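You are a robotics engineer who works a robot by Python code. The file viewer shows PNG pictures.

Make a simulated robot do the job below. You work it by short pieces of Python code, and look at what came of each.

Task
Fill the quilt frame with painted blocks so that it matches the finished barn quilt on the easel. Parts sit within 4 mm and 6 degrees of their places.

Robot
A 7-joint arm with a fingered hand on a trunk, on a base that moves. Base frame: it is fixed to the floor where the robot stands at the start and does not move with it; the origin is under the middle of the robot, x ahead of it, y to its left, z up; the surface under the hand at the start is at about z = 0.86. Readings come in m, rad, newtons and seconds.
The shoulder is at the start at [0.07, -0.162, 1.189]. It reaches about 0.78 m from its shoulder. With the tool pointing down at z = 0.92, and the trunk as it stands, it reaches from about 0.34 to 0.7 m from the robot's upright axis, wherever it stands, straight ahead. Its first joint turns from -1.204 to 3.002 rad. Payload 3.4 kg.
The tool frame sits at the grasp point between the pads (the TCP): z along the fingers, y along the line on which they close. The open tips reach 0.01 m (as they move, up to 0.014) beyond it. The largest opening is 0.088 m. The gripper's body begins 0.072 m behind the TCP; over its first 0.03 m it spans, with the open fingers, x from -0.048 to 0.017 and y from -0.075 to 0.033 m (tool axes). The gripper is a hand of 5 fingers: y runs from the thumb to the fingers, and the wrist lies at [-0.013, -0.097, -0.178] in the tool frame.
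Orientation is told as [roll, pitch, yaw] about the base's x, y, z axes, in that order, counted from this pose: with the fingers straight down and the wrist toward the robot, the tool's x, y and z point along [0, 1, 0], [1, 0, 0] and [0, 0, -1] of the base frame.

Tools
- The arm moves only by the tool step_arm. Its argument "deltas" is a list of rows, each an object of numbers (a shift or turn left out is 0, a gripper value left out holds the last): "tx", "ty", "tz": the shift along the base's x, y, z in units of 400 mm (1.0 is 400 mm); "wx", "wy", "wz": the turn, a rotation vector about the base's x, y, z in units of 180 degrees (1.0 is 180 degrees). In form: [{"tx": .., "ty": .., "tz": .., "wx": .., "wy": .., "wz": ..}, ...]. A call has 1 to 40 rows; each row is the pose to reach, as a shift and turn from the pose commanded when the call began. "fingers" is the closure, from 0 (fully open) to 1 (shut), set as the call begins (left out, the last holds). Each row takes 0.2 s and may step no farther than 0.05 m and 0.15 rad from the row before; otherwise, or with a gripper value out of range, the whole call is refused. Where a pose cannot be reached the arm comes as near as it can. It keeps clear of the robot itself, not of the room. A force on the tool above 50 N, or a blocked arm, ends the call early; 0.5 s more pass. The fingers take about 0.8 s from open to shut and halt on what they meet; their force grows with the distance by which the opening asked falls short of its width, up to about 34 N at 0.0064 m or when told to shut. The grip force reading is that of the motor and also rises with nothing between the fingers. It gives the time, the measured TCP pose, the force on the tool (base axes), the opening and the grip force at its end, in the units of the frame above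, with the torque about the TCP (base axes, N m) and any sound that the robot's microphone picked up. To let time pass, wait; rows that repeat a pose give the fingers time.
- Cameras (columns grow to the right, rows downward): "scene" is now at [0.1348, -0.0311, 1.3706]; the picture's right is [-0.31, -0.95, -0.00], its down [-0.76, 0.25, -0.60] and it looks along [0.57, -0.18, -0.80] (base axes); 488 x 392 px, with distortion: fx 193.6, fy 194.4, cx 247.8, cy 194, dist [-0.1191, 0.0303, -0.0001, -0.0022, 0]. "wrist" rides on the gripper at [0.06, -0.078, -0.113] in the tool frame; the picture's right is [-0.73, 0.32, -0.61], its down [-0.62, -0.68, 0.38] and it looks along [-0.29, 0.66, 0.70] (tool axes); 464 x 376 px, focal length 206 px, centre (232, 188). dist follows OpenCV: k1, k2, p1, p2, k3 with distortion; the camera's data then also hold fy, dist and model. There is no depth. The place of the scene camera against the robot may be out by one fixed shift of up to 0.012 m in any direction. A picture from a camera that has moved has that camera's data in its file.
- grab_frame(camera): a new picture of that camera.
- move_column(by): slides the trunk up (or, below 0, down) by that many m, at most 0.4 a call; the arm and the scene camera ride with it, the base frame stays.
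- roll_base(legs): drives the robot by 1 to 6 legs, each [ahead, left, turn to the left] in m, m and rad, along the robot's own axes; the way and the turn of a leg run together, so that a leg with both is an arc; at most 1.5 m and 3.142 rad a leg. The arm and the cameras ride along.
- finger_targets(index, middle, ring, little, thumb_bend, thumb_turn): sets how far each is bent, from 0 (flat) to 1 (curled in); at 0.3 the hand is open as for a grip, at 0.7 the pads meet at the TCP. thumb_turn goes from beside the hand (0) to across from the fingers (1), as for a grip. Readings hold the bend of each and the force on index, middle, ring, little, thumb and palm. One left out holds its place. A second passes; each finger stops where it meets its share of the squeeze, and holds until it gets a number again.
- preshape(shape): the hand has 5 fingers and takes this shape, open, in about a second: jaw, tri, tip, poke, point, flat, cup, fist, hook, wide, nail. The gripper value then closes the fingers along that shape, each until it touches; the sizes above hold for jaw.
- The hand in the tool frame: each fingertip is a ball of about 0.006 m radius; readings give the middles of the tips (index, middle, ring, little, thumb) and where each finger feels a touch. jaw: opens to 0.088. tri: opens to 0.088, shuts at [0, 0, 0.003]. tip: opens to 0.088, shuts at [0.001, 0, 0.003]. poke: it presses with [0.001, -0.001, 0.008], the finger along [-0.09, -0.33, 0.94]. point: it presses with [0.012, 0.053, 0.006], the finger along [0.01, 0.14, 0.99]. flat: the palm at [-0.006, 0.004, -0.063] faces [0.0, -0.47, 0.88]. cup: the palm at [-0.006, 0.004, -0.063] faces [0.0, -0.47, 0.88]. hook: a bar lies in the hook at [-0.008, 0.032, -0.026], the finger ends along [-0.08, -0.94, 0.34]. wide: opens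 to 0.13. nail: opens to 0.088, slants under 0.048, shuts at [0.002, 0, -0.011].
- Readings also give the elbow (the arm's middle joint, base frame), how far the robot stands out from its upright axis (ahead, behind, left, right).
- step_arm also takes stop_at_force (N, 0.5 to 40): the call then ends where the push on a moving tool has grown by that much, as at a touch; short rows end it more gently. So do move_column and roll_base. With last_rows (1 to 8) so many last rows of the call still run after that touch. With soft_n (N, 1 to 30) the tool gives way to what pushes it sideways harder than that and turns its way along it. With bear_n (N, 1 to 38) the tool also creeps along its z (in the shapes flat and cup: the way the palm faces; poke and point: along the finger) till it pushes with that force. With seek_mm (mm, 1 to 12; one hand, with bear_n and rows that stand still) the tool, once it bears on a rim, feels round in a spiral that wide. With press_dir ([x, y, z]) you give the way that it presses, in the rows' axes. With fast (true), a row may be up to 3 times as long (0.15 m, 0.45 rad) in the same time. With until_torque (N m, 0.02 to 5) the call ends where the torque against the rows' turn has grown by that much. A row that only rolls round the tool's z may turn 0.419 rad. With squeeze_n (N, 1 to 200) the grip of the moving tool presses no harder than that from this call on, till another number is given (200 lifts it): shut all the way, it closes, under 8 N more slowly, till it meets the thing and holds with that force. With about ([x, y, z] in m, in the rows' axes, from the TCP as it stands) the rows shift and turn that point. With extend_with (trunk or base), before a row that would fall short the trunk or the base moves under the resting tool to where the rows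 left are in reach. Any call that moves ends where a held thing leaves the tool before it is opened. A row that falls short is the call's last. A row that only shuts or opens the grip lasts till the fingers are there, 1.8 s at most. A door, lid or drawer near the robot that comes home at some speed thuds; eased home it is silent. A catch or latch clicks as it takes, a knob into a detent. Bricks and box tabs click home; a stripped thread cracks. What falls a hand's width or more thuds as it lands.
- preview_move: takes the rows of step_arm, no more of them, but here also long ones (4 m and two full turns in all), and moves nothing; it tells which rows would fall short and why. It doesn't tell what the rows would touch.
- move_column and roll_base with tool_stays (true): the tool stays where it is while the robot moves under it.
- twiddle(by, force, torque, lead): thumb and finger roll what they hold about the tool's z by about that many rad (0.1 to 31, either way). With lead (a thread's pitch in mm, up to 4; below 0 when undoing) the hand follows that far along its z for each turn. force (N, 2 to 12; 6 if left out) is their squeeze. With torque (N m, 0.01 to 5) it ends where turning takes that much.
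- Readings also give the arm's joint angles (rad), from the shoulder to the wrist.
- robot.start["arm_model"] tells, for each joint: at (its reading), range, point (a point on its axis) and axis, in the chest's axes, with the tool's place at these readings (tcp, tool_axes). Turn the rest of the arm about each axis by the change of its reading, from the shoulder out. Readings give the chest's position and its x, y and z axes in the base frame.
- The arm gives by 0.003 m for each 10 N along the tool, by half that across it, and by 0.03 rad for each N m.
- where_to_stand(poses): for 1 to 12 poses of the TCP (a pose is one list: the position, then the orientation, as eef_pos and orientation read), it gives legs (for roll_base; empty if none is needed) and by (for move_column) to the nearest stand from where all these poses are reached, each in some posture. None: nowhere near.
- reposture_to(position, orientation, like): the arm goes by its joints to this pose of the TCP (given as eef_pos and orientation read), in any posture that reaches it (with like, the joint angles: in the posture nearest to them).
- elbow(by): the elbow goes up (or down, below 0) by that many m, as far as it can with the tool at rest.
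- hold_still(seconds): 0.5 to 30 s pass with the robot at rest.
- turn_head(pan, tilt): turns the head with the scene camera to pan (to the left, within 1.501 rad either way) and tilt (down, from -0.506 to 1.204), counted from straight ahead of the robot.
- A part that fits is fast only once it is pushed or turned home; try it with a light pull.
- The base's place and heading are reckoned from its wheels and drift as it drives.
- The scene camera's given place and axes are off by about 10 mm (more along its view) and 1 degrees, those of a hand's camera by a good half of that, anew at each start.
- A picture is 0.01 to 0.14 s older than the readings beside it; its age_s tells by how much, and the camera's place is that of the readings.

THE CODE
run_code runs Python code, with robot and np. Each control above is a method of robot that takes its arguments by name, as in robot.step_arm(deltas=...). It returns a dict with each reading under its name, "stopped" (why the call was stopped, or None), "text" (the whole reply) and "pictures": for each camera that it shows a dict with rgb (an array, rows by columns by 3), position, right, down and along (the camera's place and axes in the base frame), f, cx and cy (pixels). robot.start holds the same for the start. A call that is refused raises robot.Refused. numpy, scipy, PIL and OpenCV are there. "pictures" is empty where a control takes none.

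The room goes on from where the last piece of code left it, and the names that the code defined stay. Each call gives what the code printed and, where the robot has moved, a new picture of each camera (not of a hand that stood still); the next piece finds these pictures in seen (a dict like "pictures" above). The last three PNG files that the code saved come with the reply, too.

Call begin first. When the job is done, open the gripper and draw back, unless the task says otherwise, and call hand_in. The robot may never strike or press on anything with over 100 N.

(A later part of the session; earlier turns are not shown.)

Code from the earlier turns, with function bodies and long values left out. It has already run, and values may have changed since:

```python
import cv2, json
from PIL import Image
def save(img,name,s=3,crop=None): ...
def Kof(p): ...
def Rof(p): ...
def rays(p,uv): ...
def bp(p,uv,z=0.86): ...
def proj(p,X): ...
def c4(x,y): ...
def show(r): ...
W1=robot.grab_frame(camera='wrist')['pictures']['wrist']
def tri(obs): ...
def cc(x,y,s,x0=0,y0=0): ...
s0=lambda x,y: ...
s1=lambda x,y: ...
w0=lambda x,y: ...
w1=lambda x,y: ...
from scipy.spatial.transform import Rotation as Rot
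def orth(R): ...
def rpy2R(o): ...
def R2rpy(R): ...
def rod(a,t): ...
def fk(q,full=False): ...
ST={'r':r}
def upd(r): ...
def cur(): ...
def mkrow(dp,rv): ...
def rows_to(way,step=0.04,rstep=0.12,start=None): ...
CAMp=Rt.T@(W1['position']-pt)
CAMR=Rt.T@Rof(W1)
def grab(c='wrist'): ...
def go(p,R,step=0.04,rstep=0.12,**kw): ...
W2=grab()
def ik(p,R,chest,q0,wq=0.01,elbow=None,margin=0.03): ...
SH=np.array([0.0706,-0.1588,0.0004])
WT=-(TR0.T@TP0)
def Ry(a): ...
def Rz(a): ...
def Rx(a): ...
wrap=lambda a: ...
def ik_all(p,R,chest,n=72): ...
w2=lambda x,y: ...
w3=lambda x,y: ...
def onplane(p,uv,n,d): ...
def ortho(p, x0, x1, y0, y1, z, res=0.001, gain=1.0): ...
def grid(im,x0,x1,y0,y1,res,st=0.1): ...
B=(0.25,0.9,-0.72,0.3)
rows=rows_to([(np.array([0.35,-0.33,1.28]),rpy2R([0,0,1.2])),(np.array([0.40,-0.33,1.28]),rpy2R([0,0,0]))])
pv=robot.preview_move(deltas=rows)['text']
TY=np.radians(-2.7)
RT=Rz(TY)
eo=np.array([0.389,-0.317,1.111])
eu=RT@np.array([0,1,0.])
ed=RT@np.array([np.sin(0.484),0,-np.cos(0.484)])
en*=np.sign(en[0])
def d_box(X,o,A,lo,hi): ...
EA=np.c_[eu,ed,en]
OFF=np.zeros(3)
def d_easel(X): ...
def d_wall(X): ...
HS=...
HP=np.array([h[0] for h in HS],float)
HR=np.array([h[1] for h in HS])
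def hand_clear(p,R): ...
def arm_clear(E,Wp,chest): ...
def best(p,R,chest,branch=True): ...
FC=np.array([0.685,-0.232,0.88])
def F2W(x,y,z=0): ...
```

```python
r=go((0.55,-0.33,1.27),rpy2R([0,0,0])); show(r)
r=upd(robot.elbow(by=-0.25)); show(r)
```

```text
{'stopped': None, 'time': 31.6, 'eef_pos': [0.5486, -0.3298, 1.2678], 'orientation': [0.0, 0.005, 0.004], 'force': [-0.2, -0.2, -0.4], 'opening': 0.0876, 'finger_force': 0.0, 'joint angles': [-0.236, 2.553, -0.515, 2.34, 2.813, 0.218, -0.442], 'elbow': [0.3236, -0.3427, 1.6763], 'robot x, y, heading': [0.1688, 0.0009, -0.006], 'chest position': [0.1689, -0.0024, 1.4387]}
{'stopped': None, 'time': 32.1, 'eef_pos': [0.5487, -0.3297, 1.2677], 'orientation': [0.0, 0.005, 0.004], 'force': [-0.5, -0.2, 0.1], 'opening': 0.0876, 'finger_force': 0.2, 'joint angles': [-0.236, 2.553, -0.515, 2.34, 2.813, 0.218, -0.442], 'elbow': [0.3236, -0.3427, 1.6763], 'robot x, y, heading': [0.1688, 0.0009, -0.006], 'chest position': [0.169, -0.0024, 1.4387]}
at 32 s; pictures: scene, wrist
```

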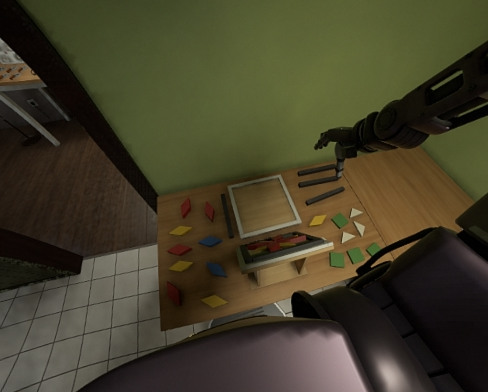

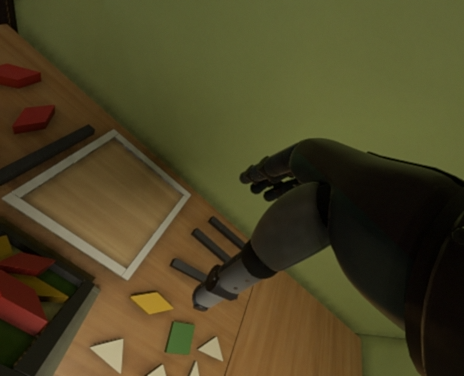

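```python
print(r['text'][-300:])
def chest(): return np.array(ST['r']['chest position'])
def qnow(): return np.array(ST['r']['joint angles'])
Q,E,Wp,m=ik_all(*cur(),chest(),36)
for q,e,mm in zip(Q,E,m):
    if abs(q[4])>1.5 or q[1]<1.6: print(q.round(2),e,round(mm,2))
```

```text
unk travel left (down, up): [-0.925, 0.015]
robot x, y, heading: [0.1688, 0.0009, -0.006]
stands out: [0.443, 0.261, 0.261, 0.419]
chest position: [0.169, -0.0024, 1.4387]
chest axes: [[1.0, -0.0015, -0.0001], [0.0015, 1.0, 0.002], [0.0001, -0.002, 1.0]]
head pan, tilt: [-0.3, 1.002]
stops so far: 1
[ 2.6   0.2   2.43  2.33 -1.15 -0.64 -2.57] [ 0.4113 -0.2412  1.6848] 0.13
[ 2.7   0.32  2.5   2.33 -1.07 -0.49 -2.71] [ 0.3836 -0.2736  1.6898] 0.07
[ 2.79  0.44  2.56  2.33 -0.91 -0.35 -2.94] [ 0.3558 -0.3063  1.6874] 0.01
[-0.89  1.4   0.99  2.33  1.18 -1.19  0.66] [ 0.2259 -0.4696  1.4086] 0.18
[-0.41  1.29  0.62  2.33  1.16 -1.35  0.59] [ 0.233  -0.4628  1.3668] 0.06
[ 2.15 -0.17  2.06  2.33 -1.17 -1.27 -2.24] [ 0.5057 -0.1336  1.596 ] 0.14
[ 2.27 -0.09  2.17  2.33 -1.19 -1.11 -2.31] [ 0.4861 -0.1555  1.6273] 0.18
[ 2.39 -0.    2.27  2.33 -1.19 -0.96 -2.39] [ 0.4633 -0.1812  1.653 ] 0.18
[ 2.5   0.1   2.35  2.33 -1.18 -0.8  -2.47] [ 0.4381 -0.2101  1.6724] 0.18
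[2.6  0.2  2.43 2.33 1.99 0.64 0.57] [ 0.4113 -0.2412  1.6848] 0.13
[2.7  0.32 2.5  2.33 2.07 0.49 0.43] [ 0.3836 -0.2736  1.6898] 0.07
[2.79 0.44 2.56 2.33 2.23 0.35 0.21] [ 0.3558 -0.3063  1.6874] 0.01
[-0.89  1.4   0.99  2.33 -1.96  1.19 -2.48] [ 0.2259 -0.4696  1.4086] 0.18
[-0.41  1.29  0.62  2.33 -1.98  1.35 -2.55] [ 0.233  -0.4628  1.3668] 0.06
[ 2.15 -0.17  2.06  2.33  1.97  1.27  0.9 ] [ 0.5057 -0.1336  1.596 ] 0.14
[ 2.27 -0.09  2.17  2.33  1.96  1.11  0.83] [ 0.4861 -0.1555  1.6273] 0.18
[ 2.39 -0.    2.27  2.33  1.95  0.96  0.76] [ 0.4633 -0.1812  1.653 ] 0.18
[2.5  0.1  2.35 2.33 1.96 0.8  0.67] [ 0.4381 -0.2101  1.6724] 0.18
[-0.08  2.32 -0.46  2.33 -2.38  0.29 -1.65] [ 0.2808 -0.3963  1.6372] 0.18
[ 0.02  2.18 -0.45  2.33 -2.13  0.42 -1.95] [ 0.2611 -0.4206  1.6078] 0.18
[ 0.15  2.05 -0.47  2.33 -2.02  0.57 -2.13] [ 0.2451 -0.4408  1.5734] 0.18
[ 0.33  1.92 -0.53  2.33 -1.97  0.72 -2.24] [ 0.2333 -0.4561  1.5351] 0.18
[ 0.63  1.8  -0.74  2.33 -1.95  0.88 -2.33] [ 0.226  -0.4662  1.494 ] 0.18
[ 1.32  1.72 -1.32  2.33 -1.95  1.04 -2.41] [ 0.2235 -0.4707  1.4514] 0.18
[ 2.26  1.75 -2.15  2.33 -1.96  1.19 -2.48] [ 0.2259 -0.4696  1.4086] 0.18
[ 2.73  1.85 -2.52  2.33 -1.98  1.35 -2.55] [ 0.233  -0.4628  1.3668] 0.04
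at 32 s; pictures: none, as the robot has not moved
```

```python
def sim_joint(q0,q1,ch,n=25):
    out=[]
    for t in np.linspace(0,1,n):
        q=q0+(q1-q0)*t; p,R,pts,_=fk(q,True); p=p+ch; pts=pts+ch
        he,hw=hand_clear(p,R); a=arm_clear(pts[3],pts[5],ch)[0]
        out.append([*p,he,hw,a])
    return np.array(out)
for tp in [(0.60,-0.36,1.2),(0.58,-0.40,1.18)]:
    tR=rpy2R([0,0,0])
    Q,E,Wp,m=ik_all(np.array(tp),tR,chest(),36)
    for q,e,mm in zip(Q,E,m):
        if 0.2<q[1]<1.5 and q[0]>0.5 and mm>0.1:
            o=sim_joint(qnow(),q,chest()); print(tp,q.round(2),e,round(mm,2),o.min(0).round(2),o[:,:3].max(0).round(2))
```

```text
(0.58, -0.4, 1.18) [ 2.21  0.37  2.43  1.99 -1.12 -0.82 -2.55] [ 0.4784 -0.2895  1.5899] 0.13 [-0.08 -0.61  1.13  0.15  0.18  0.21] [ 0.63 -0.18  1.89]
(0.58, -0.4, 1.18) [ 2.11  0.27  2.35  1.99 -1.1  -0.96 -2.46] [ 0.5004 -0.2627  1.5729] 0.21 [-0.02 -0.65  1.15  0.17  0.18  0.22] [ 0.63 -0.19  1.88]
(0.58, -0.4, 1.18) [2.21 0.37 2.43 1.99 2.02 0.82 0.6 ] [ 0.4784 -0.2895  1.5899] 0.13 [-0.1  -0.56  1.13  0.14  0.16  0.21] [ 0.65 -0.17  1.88]
(0.58, -0.4, 1.18) [2.11 0.27 2.35 1.99 2.04 0.96 0.69] [ 0.5004 -0.2627  1.5729] 0.21 [-0.07 -0.59  1.14  0.15  0.16  0.22] [ 0.65 -0.18  1.88]
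at 32 s; pictures: none, as the robot has not moved
```

```python
q1=np.array([1.32,1.72,-1.32,2.33,1.19,-1.04,0.73])
o=sim_joint(qnow(),q1,chest()); print(o.min(0).round(2),o[:,:3].max(0).round(2))
for tp in [(0.64,-0.36,1.18),(0.66,-0.36,1.12)]:
    tR=rpy2R([0,0,0])
    Q,E,Wp,m=ik_all(np.array(tp),tR,chest(),72)
    for q,e,mm in zip(Q,E,m):
        if 0.2<q[1]<1.5 and q[0]>0.5 and mm>0.05 and q[2]<0 and q[5]<0:
            o=sim_joint(q1,q,chest()); print(tp,q.round(2),e,round(mm,2),o.min(0).round(2),o[:,:3].max(0).round(2))
```

```text
[ 0.48 -0.33  1.25  0.16  0.24  0.28] [ 0.55 -0.31  1.29]
(0.64, -0.36, 1.18) [ 1.98  1.4  -2.33  1.9   1.05 -0.68  0.78] [ 0.3144 -0.462   1.4509] 0.24 [ 0.55 -0.36  1.18  0.18  0.15  0.24] [ 0.64 -0.33  1.27]
(0.64, -0.36, 1.18) [ 1.61  1.43 -1.91  1.9   1.05 -0.74  0.72] [ 0.3086 -0.4636  1.4333] 0.61 [ 0.55 -0.36  1.18  0.19  0.15  0.24] [ 0.64 -0.33  1.27]
(0.64, -0.36, 1.18) [ 1.12  1.44 -1.36  1.9   1.05 -0.81  0.66] [ 0.3036 -0.4638  1.4154] 0.6 [ 0.55 -0.36  1.18  0.19  0.15  0.23] [ 0.64 -0.33  1.27]
(0.64, -0.36, 1.18) [ 0.71  1.41 -0.9   1.9   1.04 -0.88  0.61] [ 0.2996 -0.4627  1.3972] 0.54 [ 0.55 -0.36  1.18  0.19  0.15  0.23] [ 0.64 -0.33  1.27]
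(0.66, -0.36, 1.12) [ 1.8   1.24 -2.39  1.75  0.88 -0.47  1.01] [ 0.3599 -0.447   1.4466] 0.18 [ 0.55 -0.36  1.12  0.18  0.13  0.21] [ 0.66 -0.32  1.27]
(0.66, -0.36, 1.12) [ 1.65  1.28 -2.18  1.75  0.91 -0.52  0.91] [ 0.3512 -0.4505  1.432 ] 0.39 [ 0.55 -0.36  1.12  0.18  0.13  0.21] [ 0.66 -0.33  1.27]
(0.66, -0.36, 1.12) [ 1.45  1.31 -1.92  1.75  0.93 -0.58  0.83] [ 0.3432 -0.4528  1.4169] 0.64 [ 0.55 -0.36  1.12  0.19  0.13  0.2 ] [ 0.66 -0.33  1.27]
(0.66, -0.36, 1.12) [ 1.21  1.32 -1.63  1.75  0.94 -0.64  0.76] [ 0.3358 -0.4537  1.4014] 0.77 [ 0.55 -0.36  1.12  0.19  0.13  0.2 ] [ 0.66 -0.33  1.27]
(0.66, -0.36, 1.12) [ 0.96  1.32 -1.33  1.75  0.94 -0.7   0.69] [ 0.3291 -0.4533  1.3854] 0.72 [ 0.55 -0.36  1.12  0.19  0.13  0.19] [ 0.66 -0.33  1.27]
(0.66, -0.36, 1.12) [ 0.74  1.29 -1.06  1.75  0.94 -0.75  0.63] [ 0.3231 -0.4517  1.3693] 0.66 [ 0.55 -0.36  1.12  0.19  0.13  0.19] [ 0.66 -0.33  1.27]
(0.66, -0.36, 1.12) [ 0.57  1.26 -0.83  1.75  0.93 -0.81  0.57] [ 0.3179 -0.4488  1.3531] 0.6 [ 0.55 -0.36  1.12  0.19  0.13  0.18] [ 0.66 -0.33  1.27]
at 32 s; pictures: none, as the robot has not moved
```

```python
r=upd(robot.reposture_to(position=[0.549,-0.33,1.268],orientation=[0,0,0],like=q1.tolist())); show(r)
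r=upd(robot.reposture_to(position=[0.64,-0.36,1.18],orientation=[0,0,0],like=[1.12,1.44,-1.36,1.9,1.05,-0.81,0.66])); show(r)
r=upd(robot.roll_base(legs=[[0,-0.09,0],[0.05,0,0]])); show(r)
```

```text
{'stopped': None, 'time': 34.9, 'eef_pos': [0.5491, -0.3305, 1.2688], 'orientation': [0.004, 0.0, -0.002], 'force': [-0.2, 0.2, 0.8], 'opening': 0.0876, 'finger_force': 0.1, 'joint angles': [1.166, 1.723, -1.161, 2.346, 1.192, -1.033, 0.759], 'elbow': [0.2233, -0.4711, 1.4552], 'robot x, y, heading': [0.1688, 0.0009, -0.006], 'chest position': [0.1703, -0.0027, 1.4345]}
{'stopped': None, 'time': 36.2, 'eef_pos': [0.6398, -0.3597, 1.1796], 'orientation': [0.002, 0.002, 0.003], 'force': [-0.3, -0.8, -0.4], 'opening': 0.0876, 'finger_force': 0.1, 'joint angles': [1.045, 1.429, -1.285, 1.913, 1.035, -0.827, 0.667], 'elbow': [0.3041, -0.4638, 1.4137], 'robot x, y, heading': [0.1688, 0.0009, -0.006], 'chest position': [0.1697, -0.0032, 1.4411]}
{'stopped': None, 'time': 38.6, 'eef_pos': [0.6896, -0.4508, 1.1795], 'orientation': [0.002, 0.002, 0.004], 'force': [-0.4, 0.7, 0.0], 'opening': 0.0876, 'finger_force': 0.0, 'joint angles': [1.045, 1.431, -1.283, 1.913, 1.035, -0.827, 0.667], 'elbow': [0.355, -0.5536, 1.4143], 'robot x, y, heading': [0.2172, -0.0869, 0.004], 'chest position': [0.22, -0.0938, 1.4419]}
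at 39 s; pictures: scene, wrist
```

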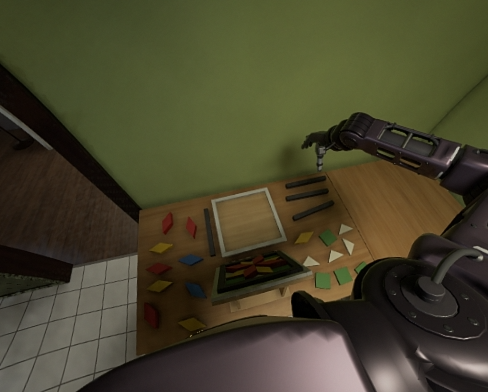

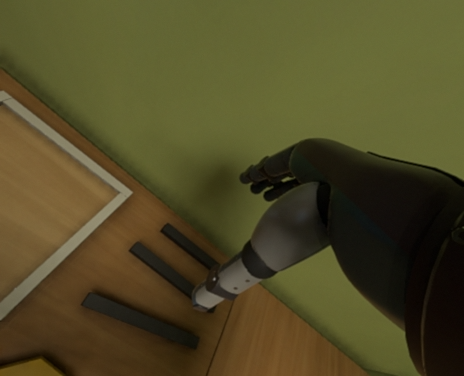

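```python
def interp(pa,Ra,pb,Rb,step=0.03,rstep=0.1):
    pb=np.asarray(pb,float); rv=Rot.from_matrix(Rb@Ra.T).as_rotvec()
    n=max(1,int(np.ceil(max(np.linalg.norm(pb-pa)/step,np.linalg.norm(rv)/rstep))))
    return [(pa+(pb-pa)*i/n,Rot.from_rotvec(rv*i/n).as_matrix()@Ra) for i in range(1,n+1)]
def track(path,q=None,ch=None):
    q=qnow() if q is None else q; ch=chest() if ch is None else ch; out=[]
    for p,R in path:
        Q,E,Wp,m=ik_all(p,R,ch,180)
        if not len(Q): out.append(None); break
        d=np.linalg.norm(Q-q,axis=1); i=np.argmin(d+2*np.maximum(0,0.1-m)); q=Q[i]
        out.append(dict(q=q,dq=d[i],E=E[i],m=m[i],arm=arm_clear(E[i],Wp,ch)[0],hand=hand_clear(p,R)))
    return out
def actual_clear():
    p,R,pts,_=fk(qnow(),True); pts=pts+chest()
    return arm_clear(pts[3],pts[5],chest())[0],*hand_clear(*cur())
class Halt(Exception): pass
def mkpath(way,step=0.03,rstep=0.1,start=None):
    pa,Ra=cur() if start is None else start; path=[]
    for pb,Rb in way:
        path+=interp(pa,Ra,pb,Rb,step,rstep); pa,Ra=np.asarray(pb,float),Rb
    return path
def summ(tr):
    if tr[-1] is None: return 'unreachable at %d'%len(tr)
    return dict(arm=round(min(t['arm'] for t in tr),3),easel=round(min(t['hand'][0] for t in tr),3),wall=round(min(t['hand'][1] for t in tr),3),m=round(min(t['m'] for t in tr),2),dq=round(max(t['dq'] for t in tr),2),q=tr[-1]['q'].round(2))
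def rawrows(path):
    p0,R0=cur(); return [mkrow(p-p0,Rot.from_matrix(R@R0.T).as_rotvec()) for p,R in path]
def move(way,step=0.03,rstep=0.1,minc=0.015,chunk=6,verbose=False,**kw):
    if not isinstance(way,list): way=[way]
    path=mkpath(way,step,rstep)
    while path:
        tr=track(path); s=summ(tr)
        if verbose: print(s)
        if isinstance(s,str) or min(s['arm'],s['easel'],s['wall'])<minc: raise Halt(f'plan {s}')
        seg,path=path[:chunk],path[chunk:]
        r=upd(robot.step_arm(deltas=rawrows(seg),**kw))
        e=np.linalg.norm(cur()[0]-seg[-1][0]); ea=np.linalg.norm(Rot.from_matrix(cur()[1]@seg[-1][1].T).as_rotvec())
        if r['stopped'] or e>0.008 or ea>0.04: raise Halt(f"stopped {r['stopped']} e={e:.4f} ea={ea:.3f} q={qnow()} {r['text'][-300:]}")
    return r
def Y(deg,pitch=0,roll=0): return Rz(np.radians(deg))@rpy2R([roll,pitch,0])
r=upd(robot.move_column(by=-0.08)); show(r)
SHP={}
for sh in ('tip','tri','nail'):
    r=upd(robot.preshape(shape=sh)); print(sh,r['opening'],np.array(r['fingertips']),r['bend'])
    for f in (0.3,0.5,0.7,0.9):
        r=upd(robot.step_arm(deltas=[{}]*3,fingers=f)); print(f,r['opening'],np.array(r['fingertips']).round(4).tolist())
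        if f==0.5: SHP[sh]=(grab(),grab('scene'))
Image.fromarray(np.hstack([SHP[s][0]['rgb'] for s in SHP])).save('a.png')
save(np.hstack([SHP[s][1]['rgb'][110:210,280:400] for s in SHP]),'b.png',4)
```

```text
{'stopped': None, 'time': 40.1, 'eef_pos': [0.6889, -0.4501, 1.0984], 'orientation': [0.002, 0.0, 0.004], 'force': [0.1, 0.7, -0.9], 'opening': 0.0876, 'finger_force': 0.0, 'joint angles': [1.059, 1.431, -1.306, 1.909, 1.031, -0.819, 0.67], 'elbow': [0.3542, -0.5534, 1.3372], 'robot x, y, heading': [0.2171, -0.0869, 0.004], 'chest position': [0.2198, -0.092, 1.363]}
tip 0.0859 [[ 0.0001  0.0478  0.0018]
 [-0.008  -0.0023 -0.0382]
 [-0.0209 -0.0068 -0.0406]
 [-0.0308 -0.0068 -0.046 ]
 [-0.0003 -0.0499  0.0016]] [0.31, 0.92, 0.92, 0.92, 0.33, 0.97]
0.3 0.0617 [[0.0004, 0.0373, 0.0033], [-0.0076, -0.0037, -0.0397], [-0.0208, -0.0058, -0.0467], [-0.0315, -0.0068, -0.0519], [-0.001, -0.0382, 0.002]]
0.5 0.0419 [[-0.0006, 0.0278, 0.0041], [-0.0077, -0.0027, -0.0397], [-0.0211, -0.0062, -0.0456], [-0.0315, -0.0068, -0.0519], [-0.0001, -0.0297, 0.0016]]
0.7 0.0247 [[-0.0003, 0.0177, 0.0032], [-0.0059, -0.0027, -0.0395], [-0.0211, -0.0062, -0.0456], [-0.0313, -0.0068, -0.0502], [-0.0002, -0.0202, 0.0036]]
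0.9 0.0103 [[0.0009, 0.0105, 0.0032], [-0.0059, -0.0027, -0.0395], [-0.0211, -0.0062, -0.0456], [-0.0311, -0.0068, -0.0519], [0.0001, -0.0108, 0.0021]]
tri 0.0814 [[ 0.0057  0.048   0.0031]
 [-0.0081  0.0474  0.0031]
 [-0.0211 -0.0062 -0.0456]
 [-0.0311 -0.0068 -0.0519]
 [-0.0002 -0.0488  0.0017]] [0.31, 0.33, 0.95, 0.97, 0.33, 0.97]
0.3 0.0612 [[0.0068, 0.0366, 0.0031], [-0.0076, 0.0375, 0.0027], [-0.0211, -0.0062, -0.0456], [-0.0311, -0.0068, -0.0519], [0.0005, -0.0381, 0.002]]
0.5 0.043 [[0.0075, 0.0284, 0.0026], [-0.0068, 0.0283, 0.003], [-0.0208, -0.0066, -0.0473], [-0.0311, -0.0068, -0.0519], [0.0008, -0.0291, 0.0014]]
0.7 0.0263 [[0.007, 0.0194, 0.0031], [-0.0065, 0.0191, 0.0029], [-0.0208, -0.0058, -0.046], [-0.0311, -0.0068, -0.0519], [-0.0003, -0.019, 0.0034]]
0.9 0.0068 [[0.0074, 0.0101, 0.0036], [-0.0067, 0.0087, 0.0036], [-0.0206, -0.0054, -0.047], [-0.0311, -0.0068, -0.0519], [-0.0003, -0.0091, 0.0016]]
nail 0.0763 [[ 0.0014  0.049   0.0021]
 [-0.0073 -0.0032 -0.039 ]
 [-0.0206 -0.0054 -0.047 ]
 [-0.0311 -0.0068 -0.0519]
 [ 0.     -0.049   0.0012]] [0.31, 0.92, 0.95, 0.96, 0.35, 0.98]
0.3 0.0614 [[-0.0008, 0.0356, -0.0027], [-0.0077, -0.0031, -0.0389], [-0.0206, -0.0054, -0.047], [-0.0311, -0.0068, -0.0519], [0.0001, -0.0369, -0.0037]]
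0.5 0.0443 [[0.0004, 0.0281, -0.0105], [-0.0077, -0.0031, -0.0389], [-0.0209, -0.0062, -0.0462], [-0.0309, -0.0074, -0.0518], [0.0002, -0.0287, -0.011]]
0.7 0.0257 [[0.0014, 0.019, -0.011], [-0.0067, -0.0037, -0.0388], [-0.0214, -0.006, -0.0466], [-0.032, -0.0067, -0.0517], [0.0011, -0.0203, -0.0116]]
0.9 0.0092 [[0.0032, 0.0115, -0.0099], [-0.0067, -0.0037, -0.0388], [-0.0214, -0.006, -0.0466], [-0.032, -0.0067, -0.0517], [0.0016, -0.0105, -0.0115]]
at 60 s; pictures: scene, wrist, a.png, b.png
```

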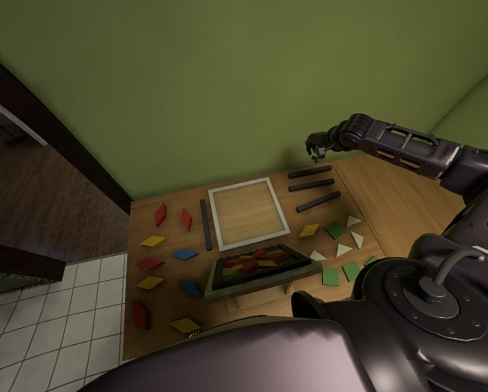

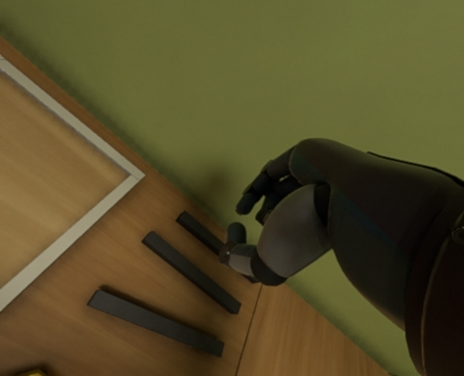

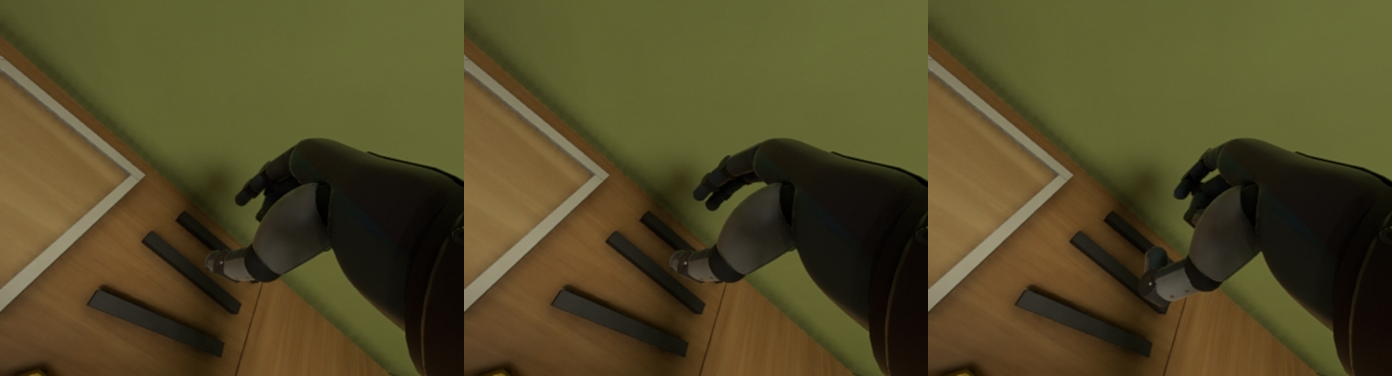

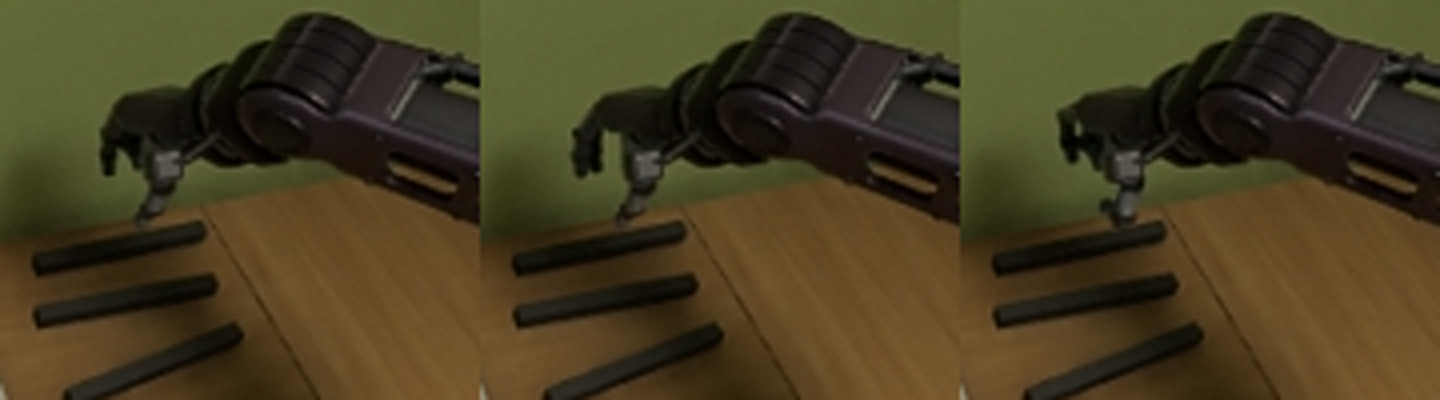

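```python
r=upd(robot.preshape(shape='tri')); r=upd(robot.step_arm(deltas=[{}]*3,fingers=0.6))
CAL=[]
def look(p,R,**kw):
    move((p,R),**kw); upd(robot.hold_still(seconds=0.5)); w=grab(); return w
for p,R in [((0.66,-0.38,1.05),Y(0,0.3)),((0.68,-0.28,1.02),Y(0,0.45)),((0.68,-0.28,1.02),Y(45,0.3)),((0.66,-0.26,1.0),Y(90,0.1))]:
    CAL.append(look(p,R)); print(qnow(),ST['r']['elbow'],np.round(actual_clear(),3))
def sheet(ims,name,cols=3,s=1):
    ims=[i['rgb'] if isinstance(i,dict) else i for i in ims]
    while len(ims)%cols: ims.append(np.zeros_like(ims[0]))
    save(np.vstack([np.hstack(ims[i:i+cols]) for i in range(0,len(ims),cols)]),name,s)
sheet(CAL,'a.png',2,1.5)
```

```text
[ 1.054  1.223 -1.333  1.929  1.075 -1.143  0.778] [0.4043, -0.535, 1.302] [0.172 0.181 0.115]
[ 1.161  0.894 -1.491  1.772  1.108 -1.267  0.934] [0.4868, -0.4732, 1.2769] [0.147 0.171 0.096]
[ 1.173  0.963 -1.529  1.798  1.244 -1.005  0.093] [0.4759, -0.4868, 1.2838] [0.153 0.167 0.103]
[ 1.103  0.942 -1.51   1.665  1.735 -0.949 -1.026] [0.4724, -0.4849, 1.2686] [0.142 0.15  0.122]
at 72 s; pictures: scene, wrist, a.png
```

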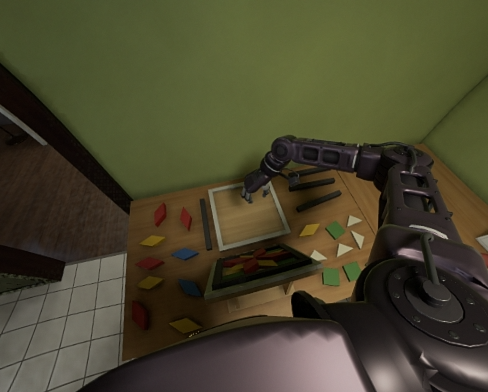

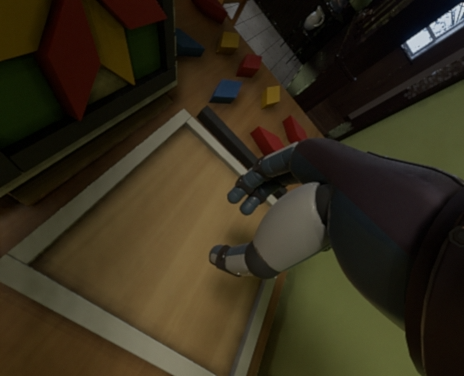

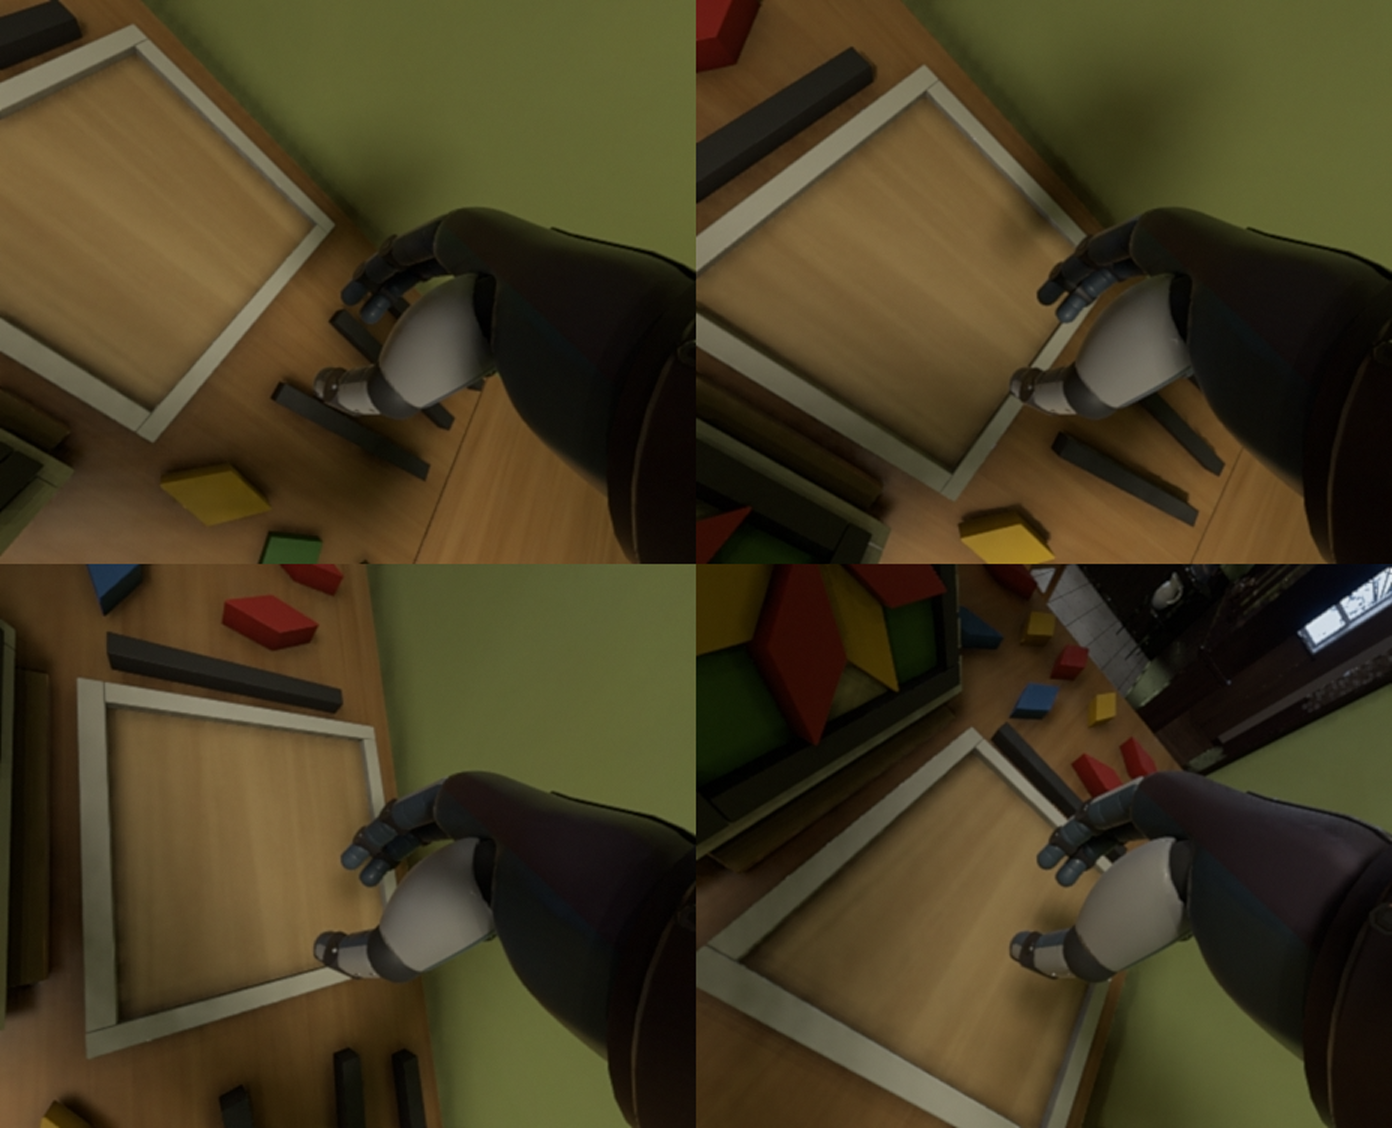

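```python
def campose(p,R):
    Rc=R@CAMR
    return dict(position=np.asarray(p)+R@CAMp,right=Rc[:,0],down=Rc[:,1],along=Rc[:,2],f=206.2,cx=232.,cy=188.)
HM=np.zeros((376,464),np.uint8)
cv2.fillPoly(HM,[np.array([(222,190),(240,165),(285,142),(310,133),(464,170),(464,376),(400,376),(325,260),(270,286),(215,275),(203,255),(215,235),(240,235),(240,220)])],1)
def visible(c,X,mask=HM,b=3):
    uv=proj(c,X); z=((np.asarray(X).reshape(-1,3)-c['position'])@Rof(c))[:,2]
    ok=(z>0.03)&(uv[:,0]>b)&(uv[:,0]<463-b)&(uv[:,1]>b)&(uv[:,1]<375-b)
    ii=np.clip(uv.round().astype(int),0,[463,375]); return ok&(mask[ii[:,1],ii[:,0]]==0),uv
face=np.array([eo+eu*a+ed*b+en*0.012 for a in (0.012,0.13,0.255) for b in (0.012,0.13,0.255)])
rng=np.random.default_rng(0); cand=[]
for i in range(6000):
    p=rng.uniform([0.55,-0.4,0.98],[0.72,-0.1,1.15]); R=Y(rng.uniform(80,150),rng.uniform(-0.3,0.6),rng.uniform(-0.4,0.4))
    ok,uv=visible(campose(p,R),face)
    if ok.all() and min(hand_clear(p,R))>0.06:
        a=min(np.linalg.norm(uv[i]-uv[j]) for i,j in [(0,2),(2,8),(8,6),(6,0)])
        cand.append((a,p,R))
cand.sort(key=lambda c:-c[0]); print(len(cand)); good=[]
for a,p,R in cand[:150]:
    b=best(p,R,chest())
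    if b is None or b[3]<0.1: continue
    s=summ(track(mkpath([(p,R)])))
    if not isinstance(s,str) and s['m']>0.08 and s['dq']<0.5: good.append((p,R)); print(round(a),p,R2rpy(R),s)
    if len(good)>3: break
```

```text
99
133 [ 0.5709 -0.2275  1.1076] [ 0.06   -0.0989  2.1686] {'arm': np.float64(0.147), 'easel': np.float64(0.115), 'wall': np.float64(0.125), 'm': np.float64(0.1), 'dq': np.float64(0.13), 'q': array([ 1.29,  1.  , -1.51,  1.91,  2.12, -1.32, -1.38])}
129 [ 0.5551 -0.2855  1.1402] [-0.3433  0.1001  1.8445] {'arm': np.float64(0.154), 'easel': np.float64(0.118), 'wall': np.float64(0.146), 'm': np.float64(0.15), 'dq': np.float64(0.21), 'q': array([ 1.3 ,  1.49, -1.46,  2.37,  1.8 , -0.93, -1.23])}
128 [ 0.5526 -0.3046  1.1185] [-0.1191 -0.105   1.7006] {'arm': np.float64(0.15), 'easel': np.float64(0.117), 'wall': np.float64(0.141), 'm': np.float64(0.37), 'dq': np.float64(0.19), 'q': array([ 1.26,  1.49, -1.52,  2.15,  2.12, -0.96, -1.36])}
126 [ 0.557 -0.234  1.13 ] [-0.2141 -0.0654  2.2056] {'arm': np.float64(0.15), 'easel': np.float64(0.109), 'wall': np.float64(0.133), 'm': np.float64(0.29), 'dq': np.float64(0.14), 'q': array([ 1.35,  1.2 , -1.54,  2.14,  2.1 , -1.12, -1.53])}
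at 72 s; pictures: none, as the robot has not moved
```

```python
MV=[look(*good[0]),look(*good[3])]
def ortho_plane(p,o,a,b,la,lb,res):
    A,Bb=np.meshgrid(np.arange(la[0],la[1],res),np.arange(lb[0],lb[1],res))
    Pn=o+A.ravel()[:,None]*a+Bb.ravel()[:,None]*b
    uv=proj(p,Pn).reshape(A.shape+(2,)).astype(np.float32)
    return cv2.remap(np.asarray(p['rgb']),uv[...,0],uv[...,1],cv2.INTER_CUBIC)
def gam(im,g=0.6,k=1.2): return np.clip(255*k*(np.asarray(im)/255.)**g,0,255).astype(np.uint8)
save(gam(MV[0]['rgb']),'a.png',3)
save(np.hstack([gam(ortho_plane(m,eo+en*0.012,eu,ed,(-0.03,0.3),(-0.03,0.3),0.0005)) for m in MV]),'b.png',1)
```

```text
at 77 s; pictures: scene, wrist, a.png, b.png
```

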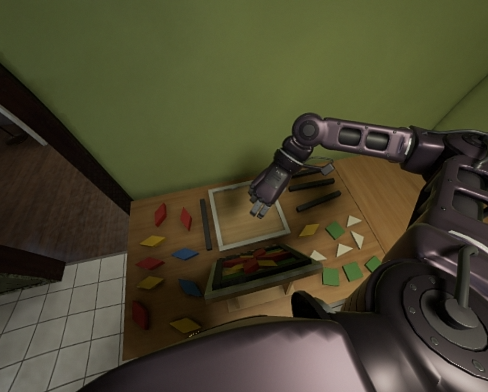

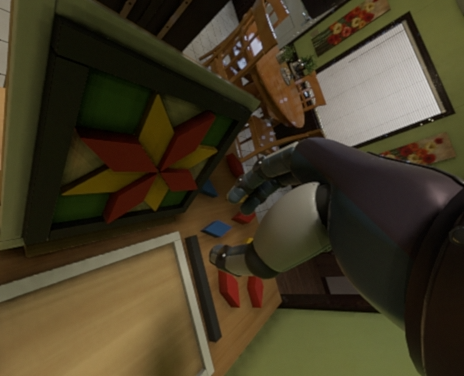

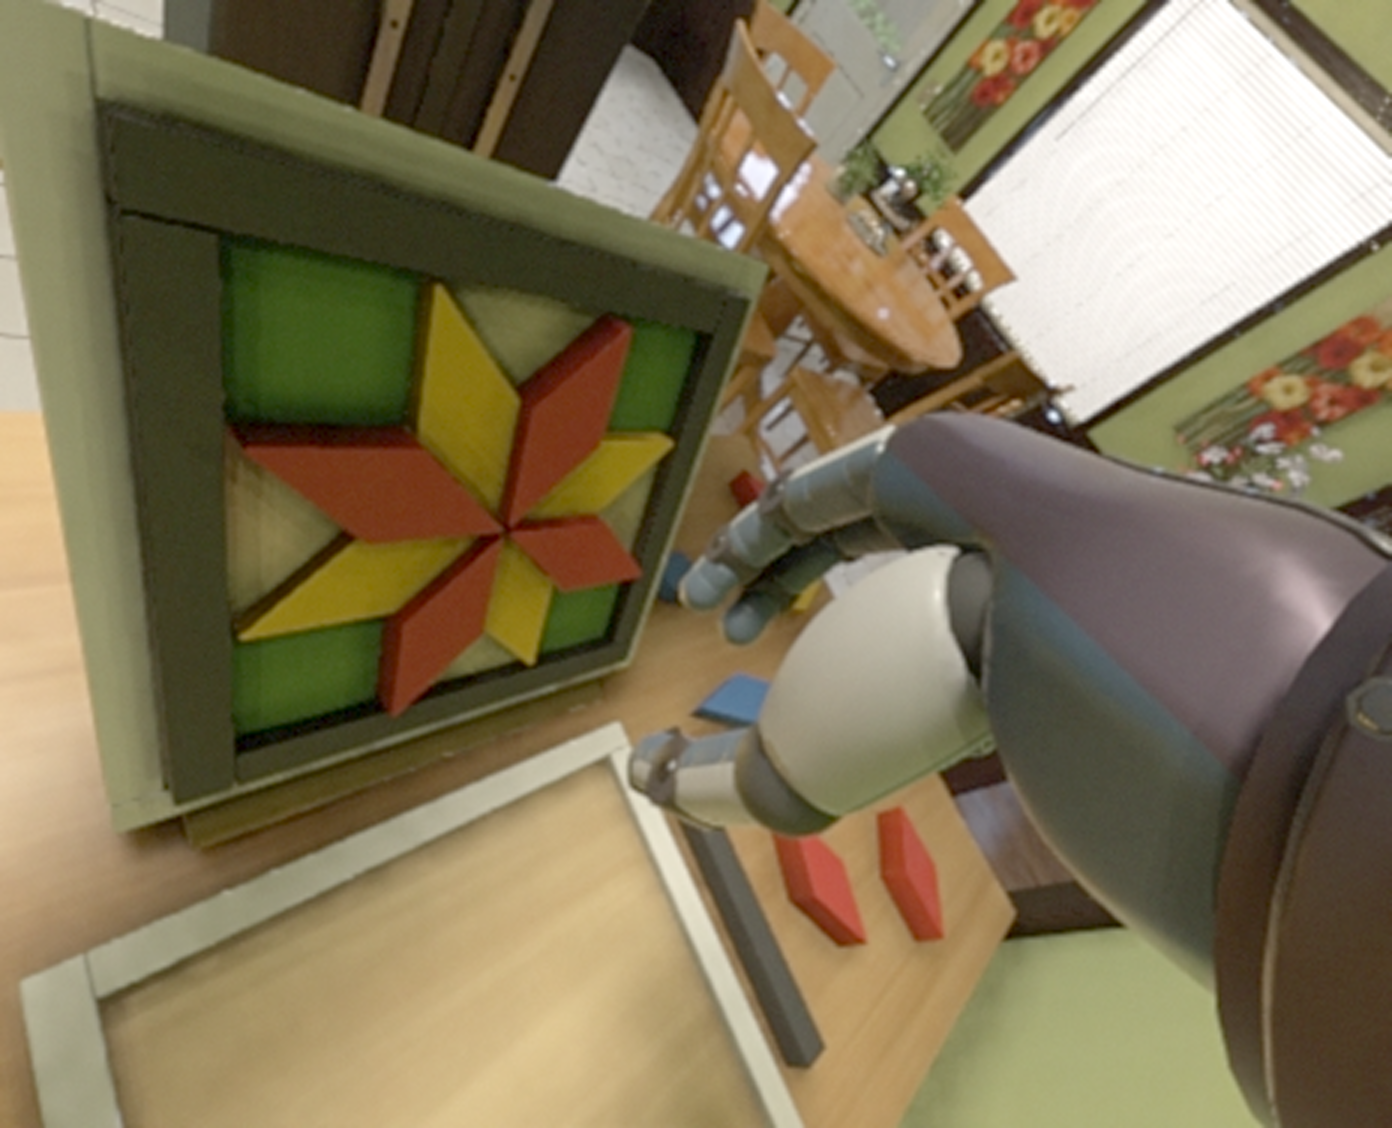

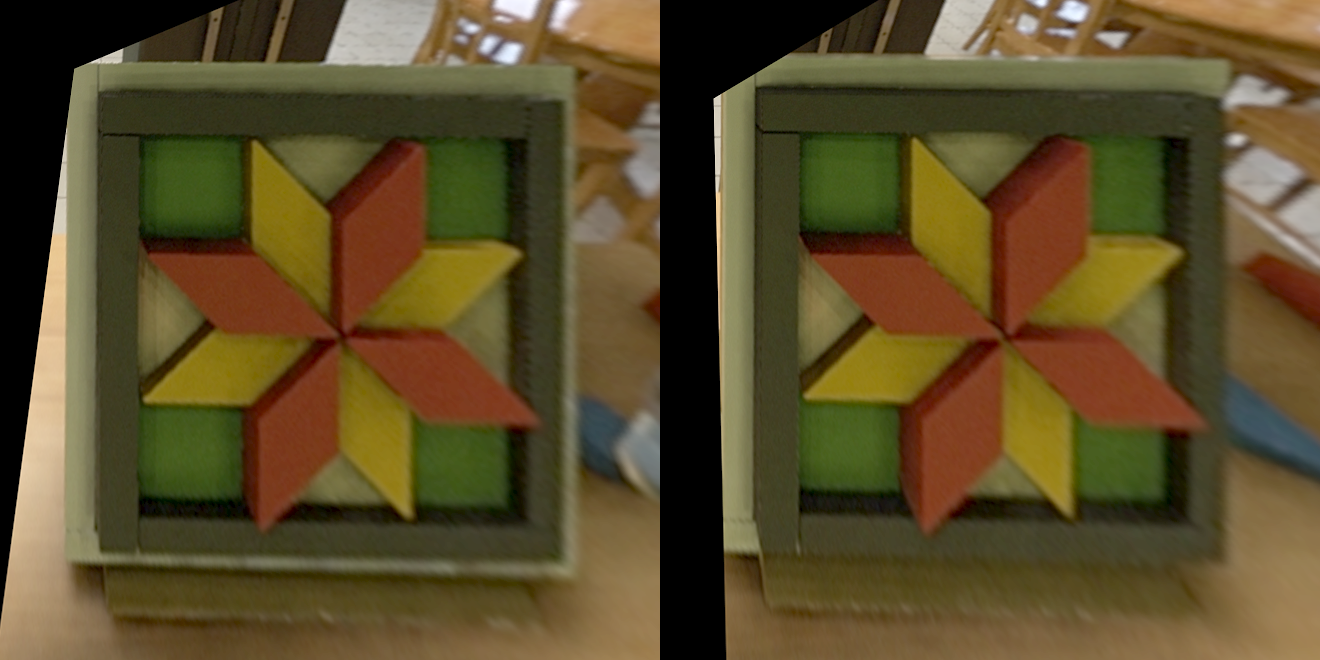

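```python
CAL+=MV
views=[((0.66,-0.24,1.02),Y(80,0.2)),((0.70,-0.25,0.96),Y(45,0.2)),((0.70,-0.27,0.95),Y(0,0.1)),((0.70,-0.30,1.0),Y(-35,0.2)),((0.70,-0.12,1.0),Y(0,0.3)),((0.68,-0.02,1.02),Y(20,0.3)),((0.60,0.03,1.02),Y(40,0.3)),((0.70,-0.16,1.0),Y(40,0.4))]
for p,R in views:
    try:
        CAL.append(look(p,R)); print(qnow(),ST['r']['elbow'],np.round(actual_clear(),3))
    except Halt as e: print('halt',p,e)
sheet(CAL[6:],'a.png',3,1)
```

```text
[ 1.288  0.916 -1.707  1.794  1.567 -0.876 -0.588] [0.49, -0.4793, 1.3027] [0.161 0.152 0.135]
[ 1.175  0.841 -1.73   1.637  1.178 -0.709  0.147] [0.4982, -0.4627, 1.2685] [0.141 0.146 0.087]
[ 0.949  0.881 -1.536  1.798  0.527 -0.99   1.236] [0.4664, -0.4694, 1.2343] [0.116 0.143 0.092]
[ 1.133  0.876 -1.571  1.838  0.747 -1.375  1.719] [0.4901, -0.4682, 1.2691] [0.141 0.178 0.096]
[ 1.361  0.445 -1.847  1.686  0.963 -1.168  1.443] [0.5721, -0.3591, 1.2896] [0.155 0.172 0.087]
[ 1.396  0.201 -1.855  1.616  1.031 -1.133  1.25 ] [0.5921, -0.2864, 1.3018] [0.159 0.162 0.113]
[ 1.403  0.101 -1.892  1.794  0.99  -1.129  1.173] [0.5948, -0.2548, 1.2994] [0.151 0.119 0.197]
[ 1.433  0.524 -1.934  1.6    1.295 -0.927  0.496] [0.565, -0.3817, 1.3114] [0.165 0.182 0.082]
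at 99 s; pictures: scene, wrist, a.png
```

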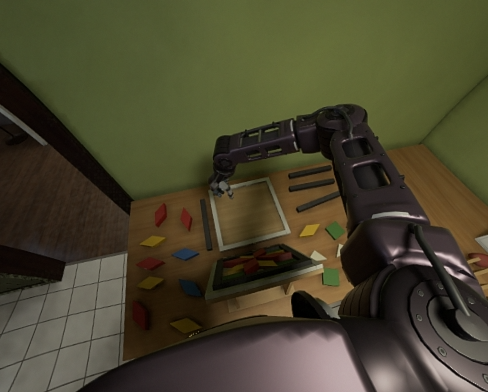

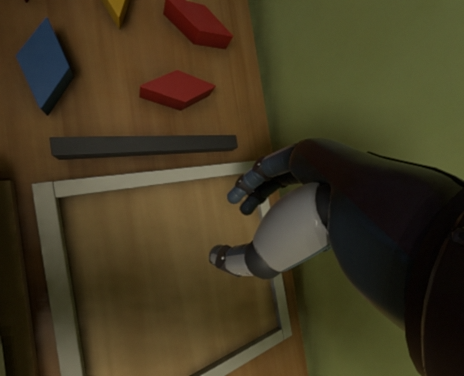

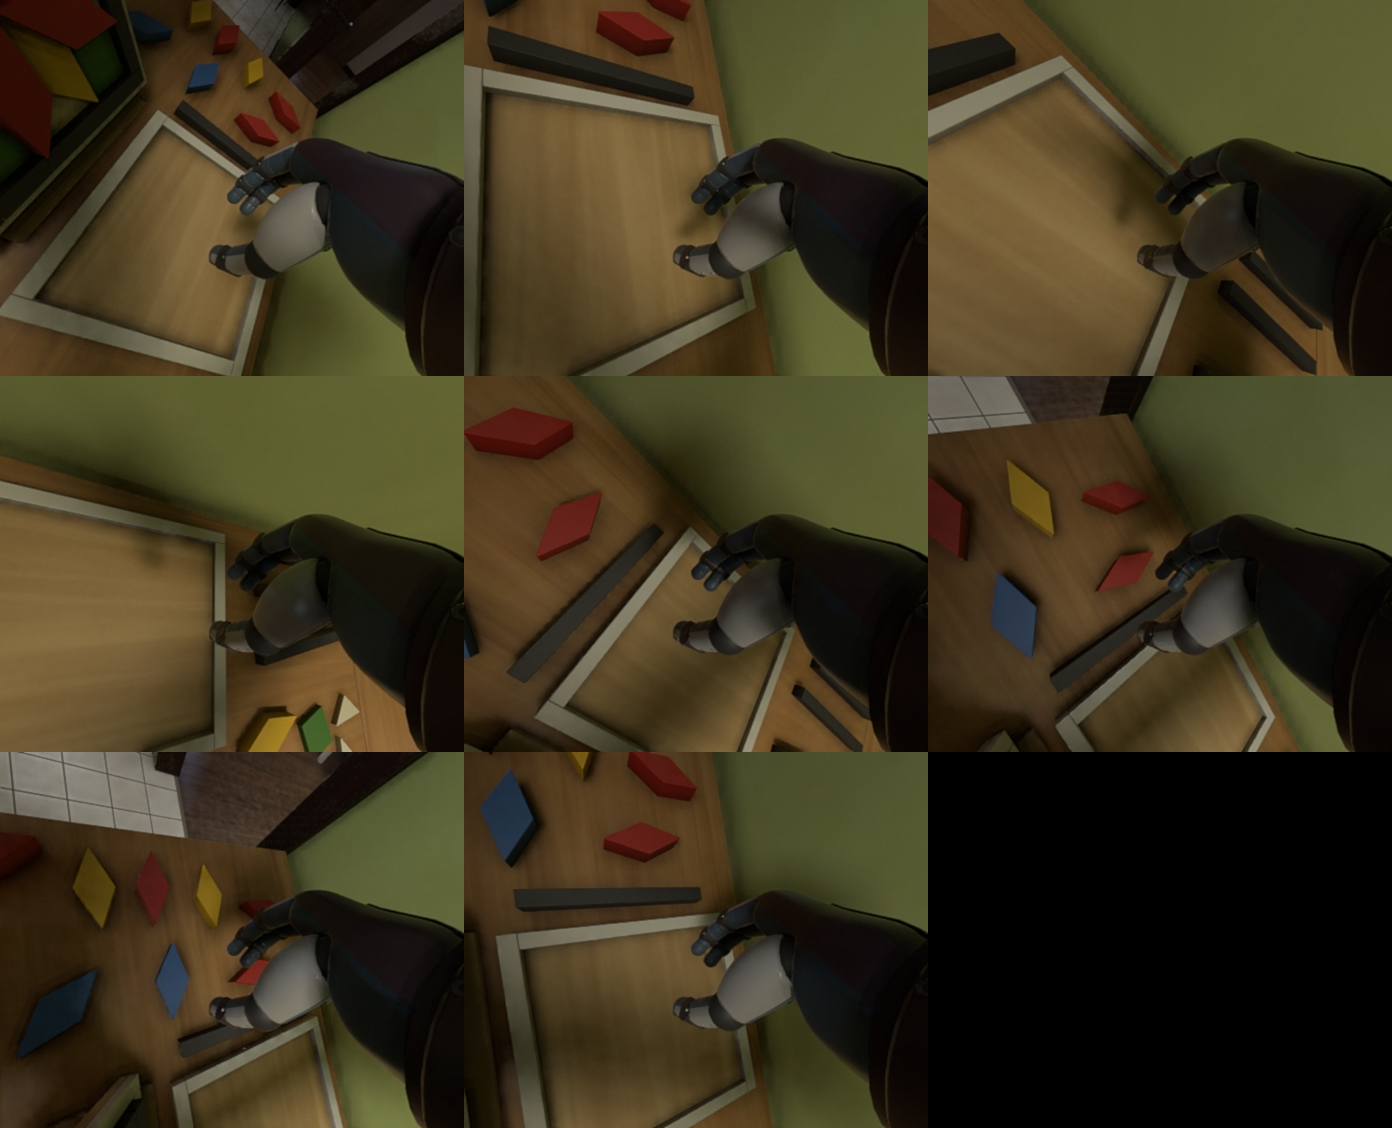

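```python
views=[((0.68,-0.40,1.02),Y(10,0.4)),((0.68,-0.58,1.03),Y(10,0.4)),((0.58,-0.58,1.02),Y(20,0.4)),((0.48,-0.58,1.02),Y(20,0.4)),((0.48,-0.60,1.0),Y(60,0.2)),((0.62,-0.55,1.0),Y(70,0.2))]
for p,R in views:
    try:
        CAL.append(look(p,R)); print(qnow(),ST['r']['elbow'],np.round(actual_clear(),3))
    except Halt as e: print('halt',p,e)
sheet(CAL[14:],'a.png',3,1)
def tool_of(w): return np.array(w['r']['eef_pos']),rpy2R(w['r']['orientation'])
for w in CAL:
    p,R=tool_of(w); q=np.array(w['r']['joint angles']); pf,Rf=fk(q); Rc=np.array(w['r']['chest axes']).T; 
    print((R.T@(w['position']-p)*1000).round(1),(Rot.from_matrix(CAMR.T@R.T@Rof(w)).as_rotvec()*1000).round(1),((pf+w['r']['chest position']-p)*1000).round(1),(Rot.from_matrix(Rf@R.T).as_rotvec()*1000).round(1))
```

```text
[ 1.52   1.11  -1.977  1.663  1.379 -0.906  0.456] [0.4497, -0.517, 1.3358] [0.177 0.196 0.091]
[ 1.408  1.194 -1.829  1.077  1.808 -0.955 -0.356] [0.4276, -0.5279, 1.3279] [0.18  0.293 0.083]
[ 1.344  1.504 -1.819  1.47   1.723 -0.866 -0.45 ] [0.3346, -0.5579, 1.3413] [0.194 0.235 0.181]
[ 1.255  1.798 -1.819  1.756  1.667 -0.789 -0.469] [0.2462, -0.5563, 1.361] [0.2   0.2   0.281]
[ 1.351  1.721 -1.988  1.459  2.238 -0.922 -1.684] [0.2647, -0.5611, 1.3483] [0.199 0.237 0.293]
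[ 1.335  1.302 -1.904  1.175  2.267 -1.011 -1.667] [0.3905, -0.5398, 1.3247] [0.182 0.238 0.159]
[  59.3  -78.4 -112.7] [1.6 1.1 1.2] [-1.2  3.   1.4] [-3.5  0.6  1.7]
[  59.5  -75.7 -113.3] [1.7 0.6 1. ] [0.6 1.8 1.1] [-4.4  1.4  0.4]
[  58.8  -76.1 -111.8] [3.  0.5 3.2] [1.3 1.2 1.9] [-4.9 -1.4 -1. ]
[  58.5  -77.3 -111.1] [2.3 2.8 0.3] [1.7 2.6 0.7] [-2.5 -2.   2.2]
[  58.   -79.8 -111.4] [2.9 2.6 0.8] [1.5 1.7 0. ] [-3.3 -0.3  1.7]
[  58.9  -78.6 -112.3] [1.1 0.2 1.9] [1.8 3.  0.1] [-6.1 -1.   1.5]
[  58.4  -78.3 -112.5] [ 1.  -0.5  0.2] [ 0.1 -0.7  2.3] [-6.4  1.4 -1.4]
[  58.2  -76.5 -111.8] [ 1.9  1.6 -0.2] [0.3 2.  1.3] [-4.9 -0.8 -1.3]
[  59.4  -76.2 -112.3] [1.4 3.  0.6] [0.6 0.5 1.9] [-4.  -1.7  1.1]
[  61.2  -76.  -112.2] [ 4.4 -0.3  0.7] [1.6 1.2 1.8] [-4.4 -2.7  4.2]
[  59.1  -76.1 -110.1] [3.1 1.7 1.6] [0.8 0.9 0.9] [-6.4 -2.2  1.9]
[  58.8  -76.4 -111.6] [4.2 2.3 1.3] [ 0.9  1.9 -1.1] [-1.2 -2.6  0.6]
[  60.   -74.7 -111.3] [ 2.8 -0.2  1.5] [ 0.8  2.3 -2.1] [-3.5  0.6 -0.6]
[  59.4  -78.3 -112.7] [1.7 0.3 0.3] [-1.2  0.1  0.5] [-3.3  1.   1.6]
[  60.3  -75.5 -112. ] [-0.5 -0.1  0.1] [0.8 2.9 0.9] [-5.5  2.  -0.5]
[  58.   -75.7 -113.3] [4.5 1.1 0.1] [1.1 0.4 3.3] [-3.4  0.4  0.7]
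[  58.   -76.1 -112.7] [2.9 0.5 1.3] [1.8 0.9 2.4] [-5.8  0.5 -0.1]
[  59.3  -75.3 -112.6] [ 1.3 -1.   3.1] [0.  2.5 3.4] [-4.3  3.7 -2.2]
[  59.2  -76.8 -112.3] [2.4 3.3 2.9] [0.5 2.7 3.7] [-3.3 -1.6  0.1]
[  59.2  -77.9 -112.2] [ 0.9 -1.3  3.2] [1.1 1.3 2.8] [-4.5  1.8  1.5]
at 113 s; pictures: scene, wrist, a.png
```

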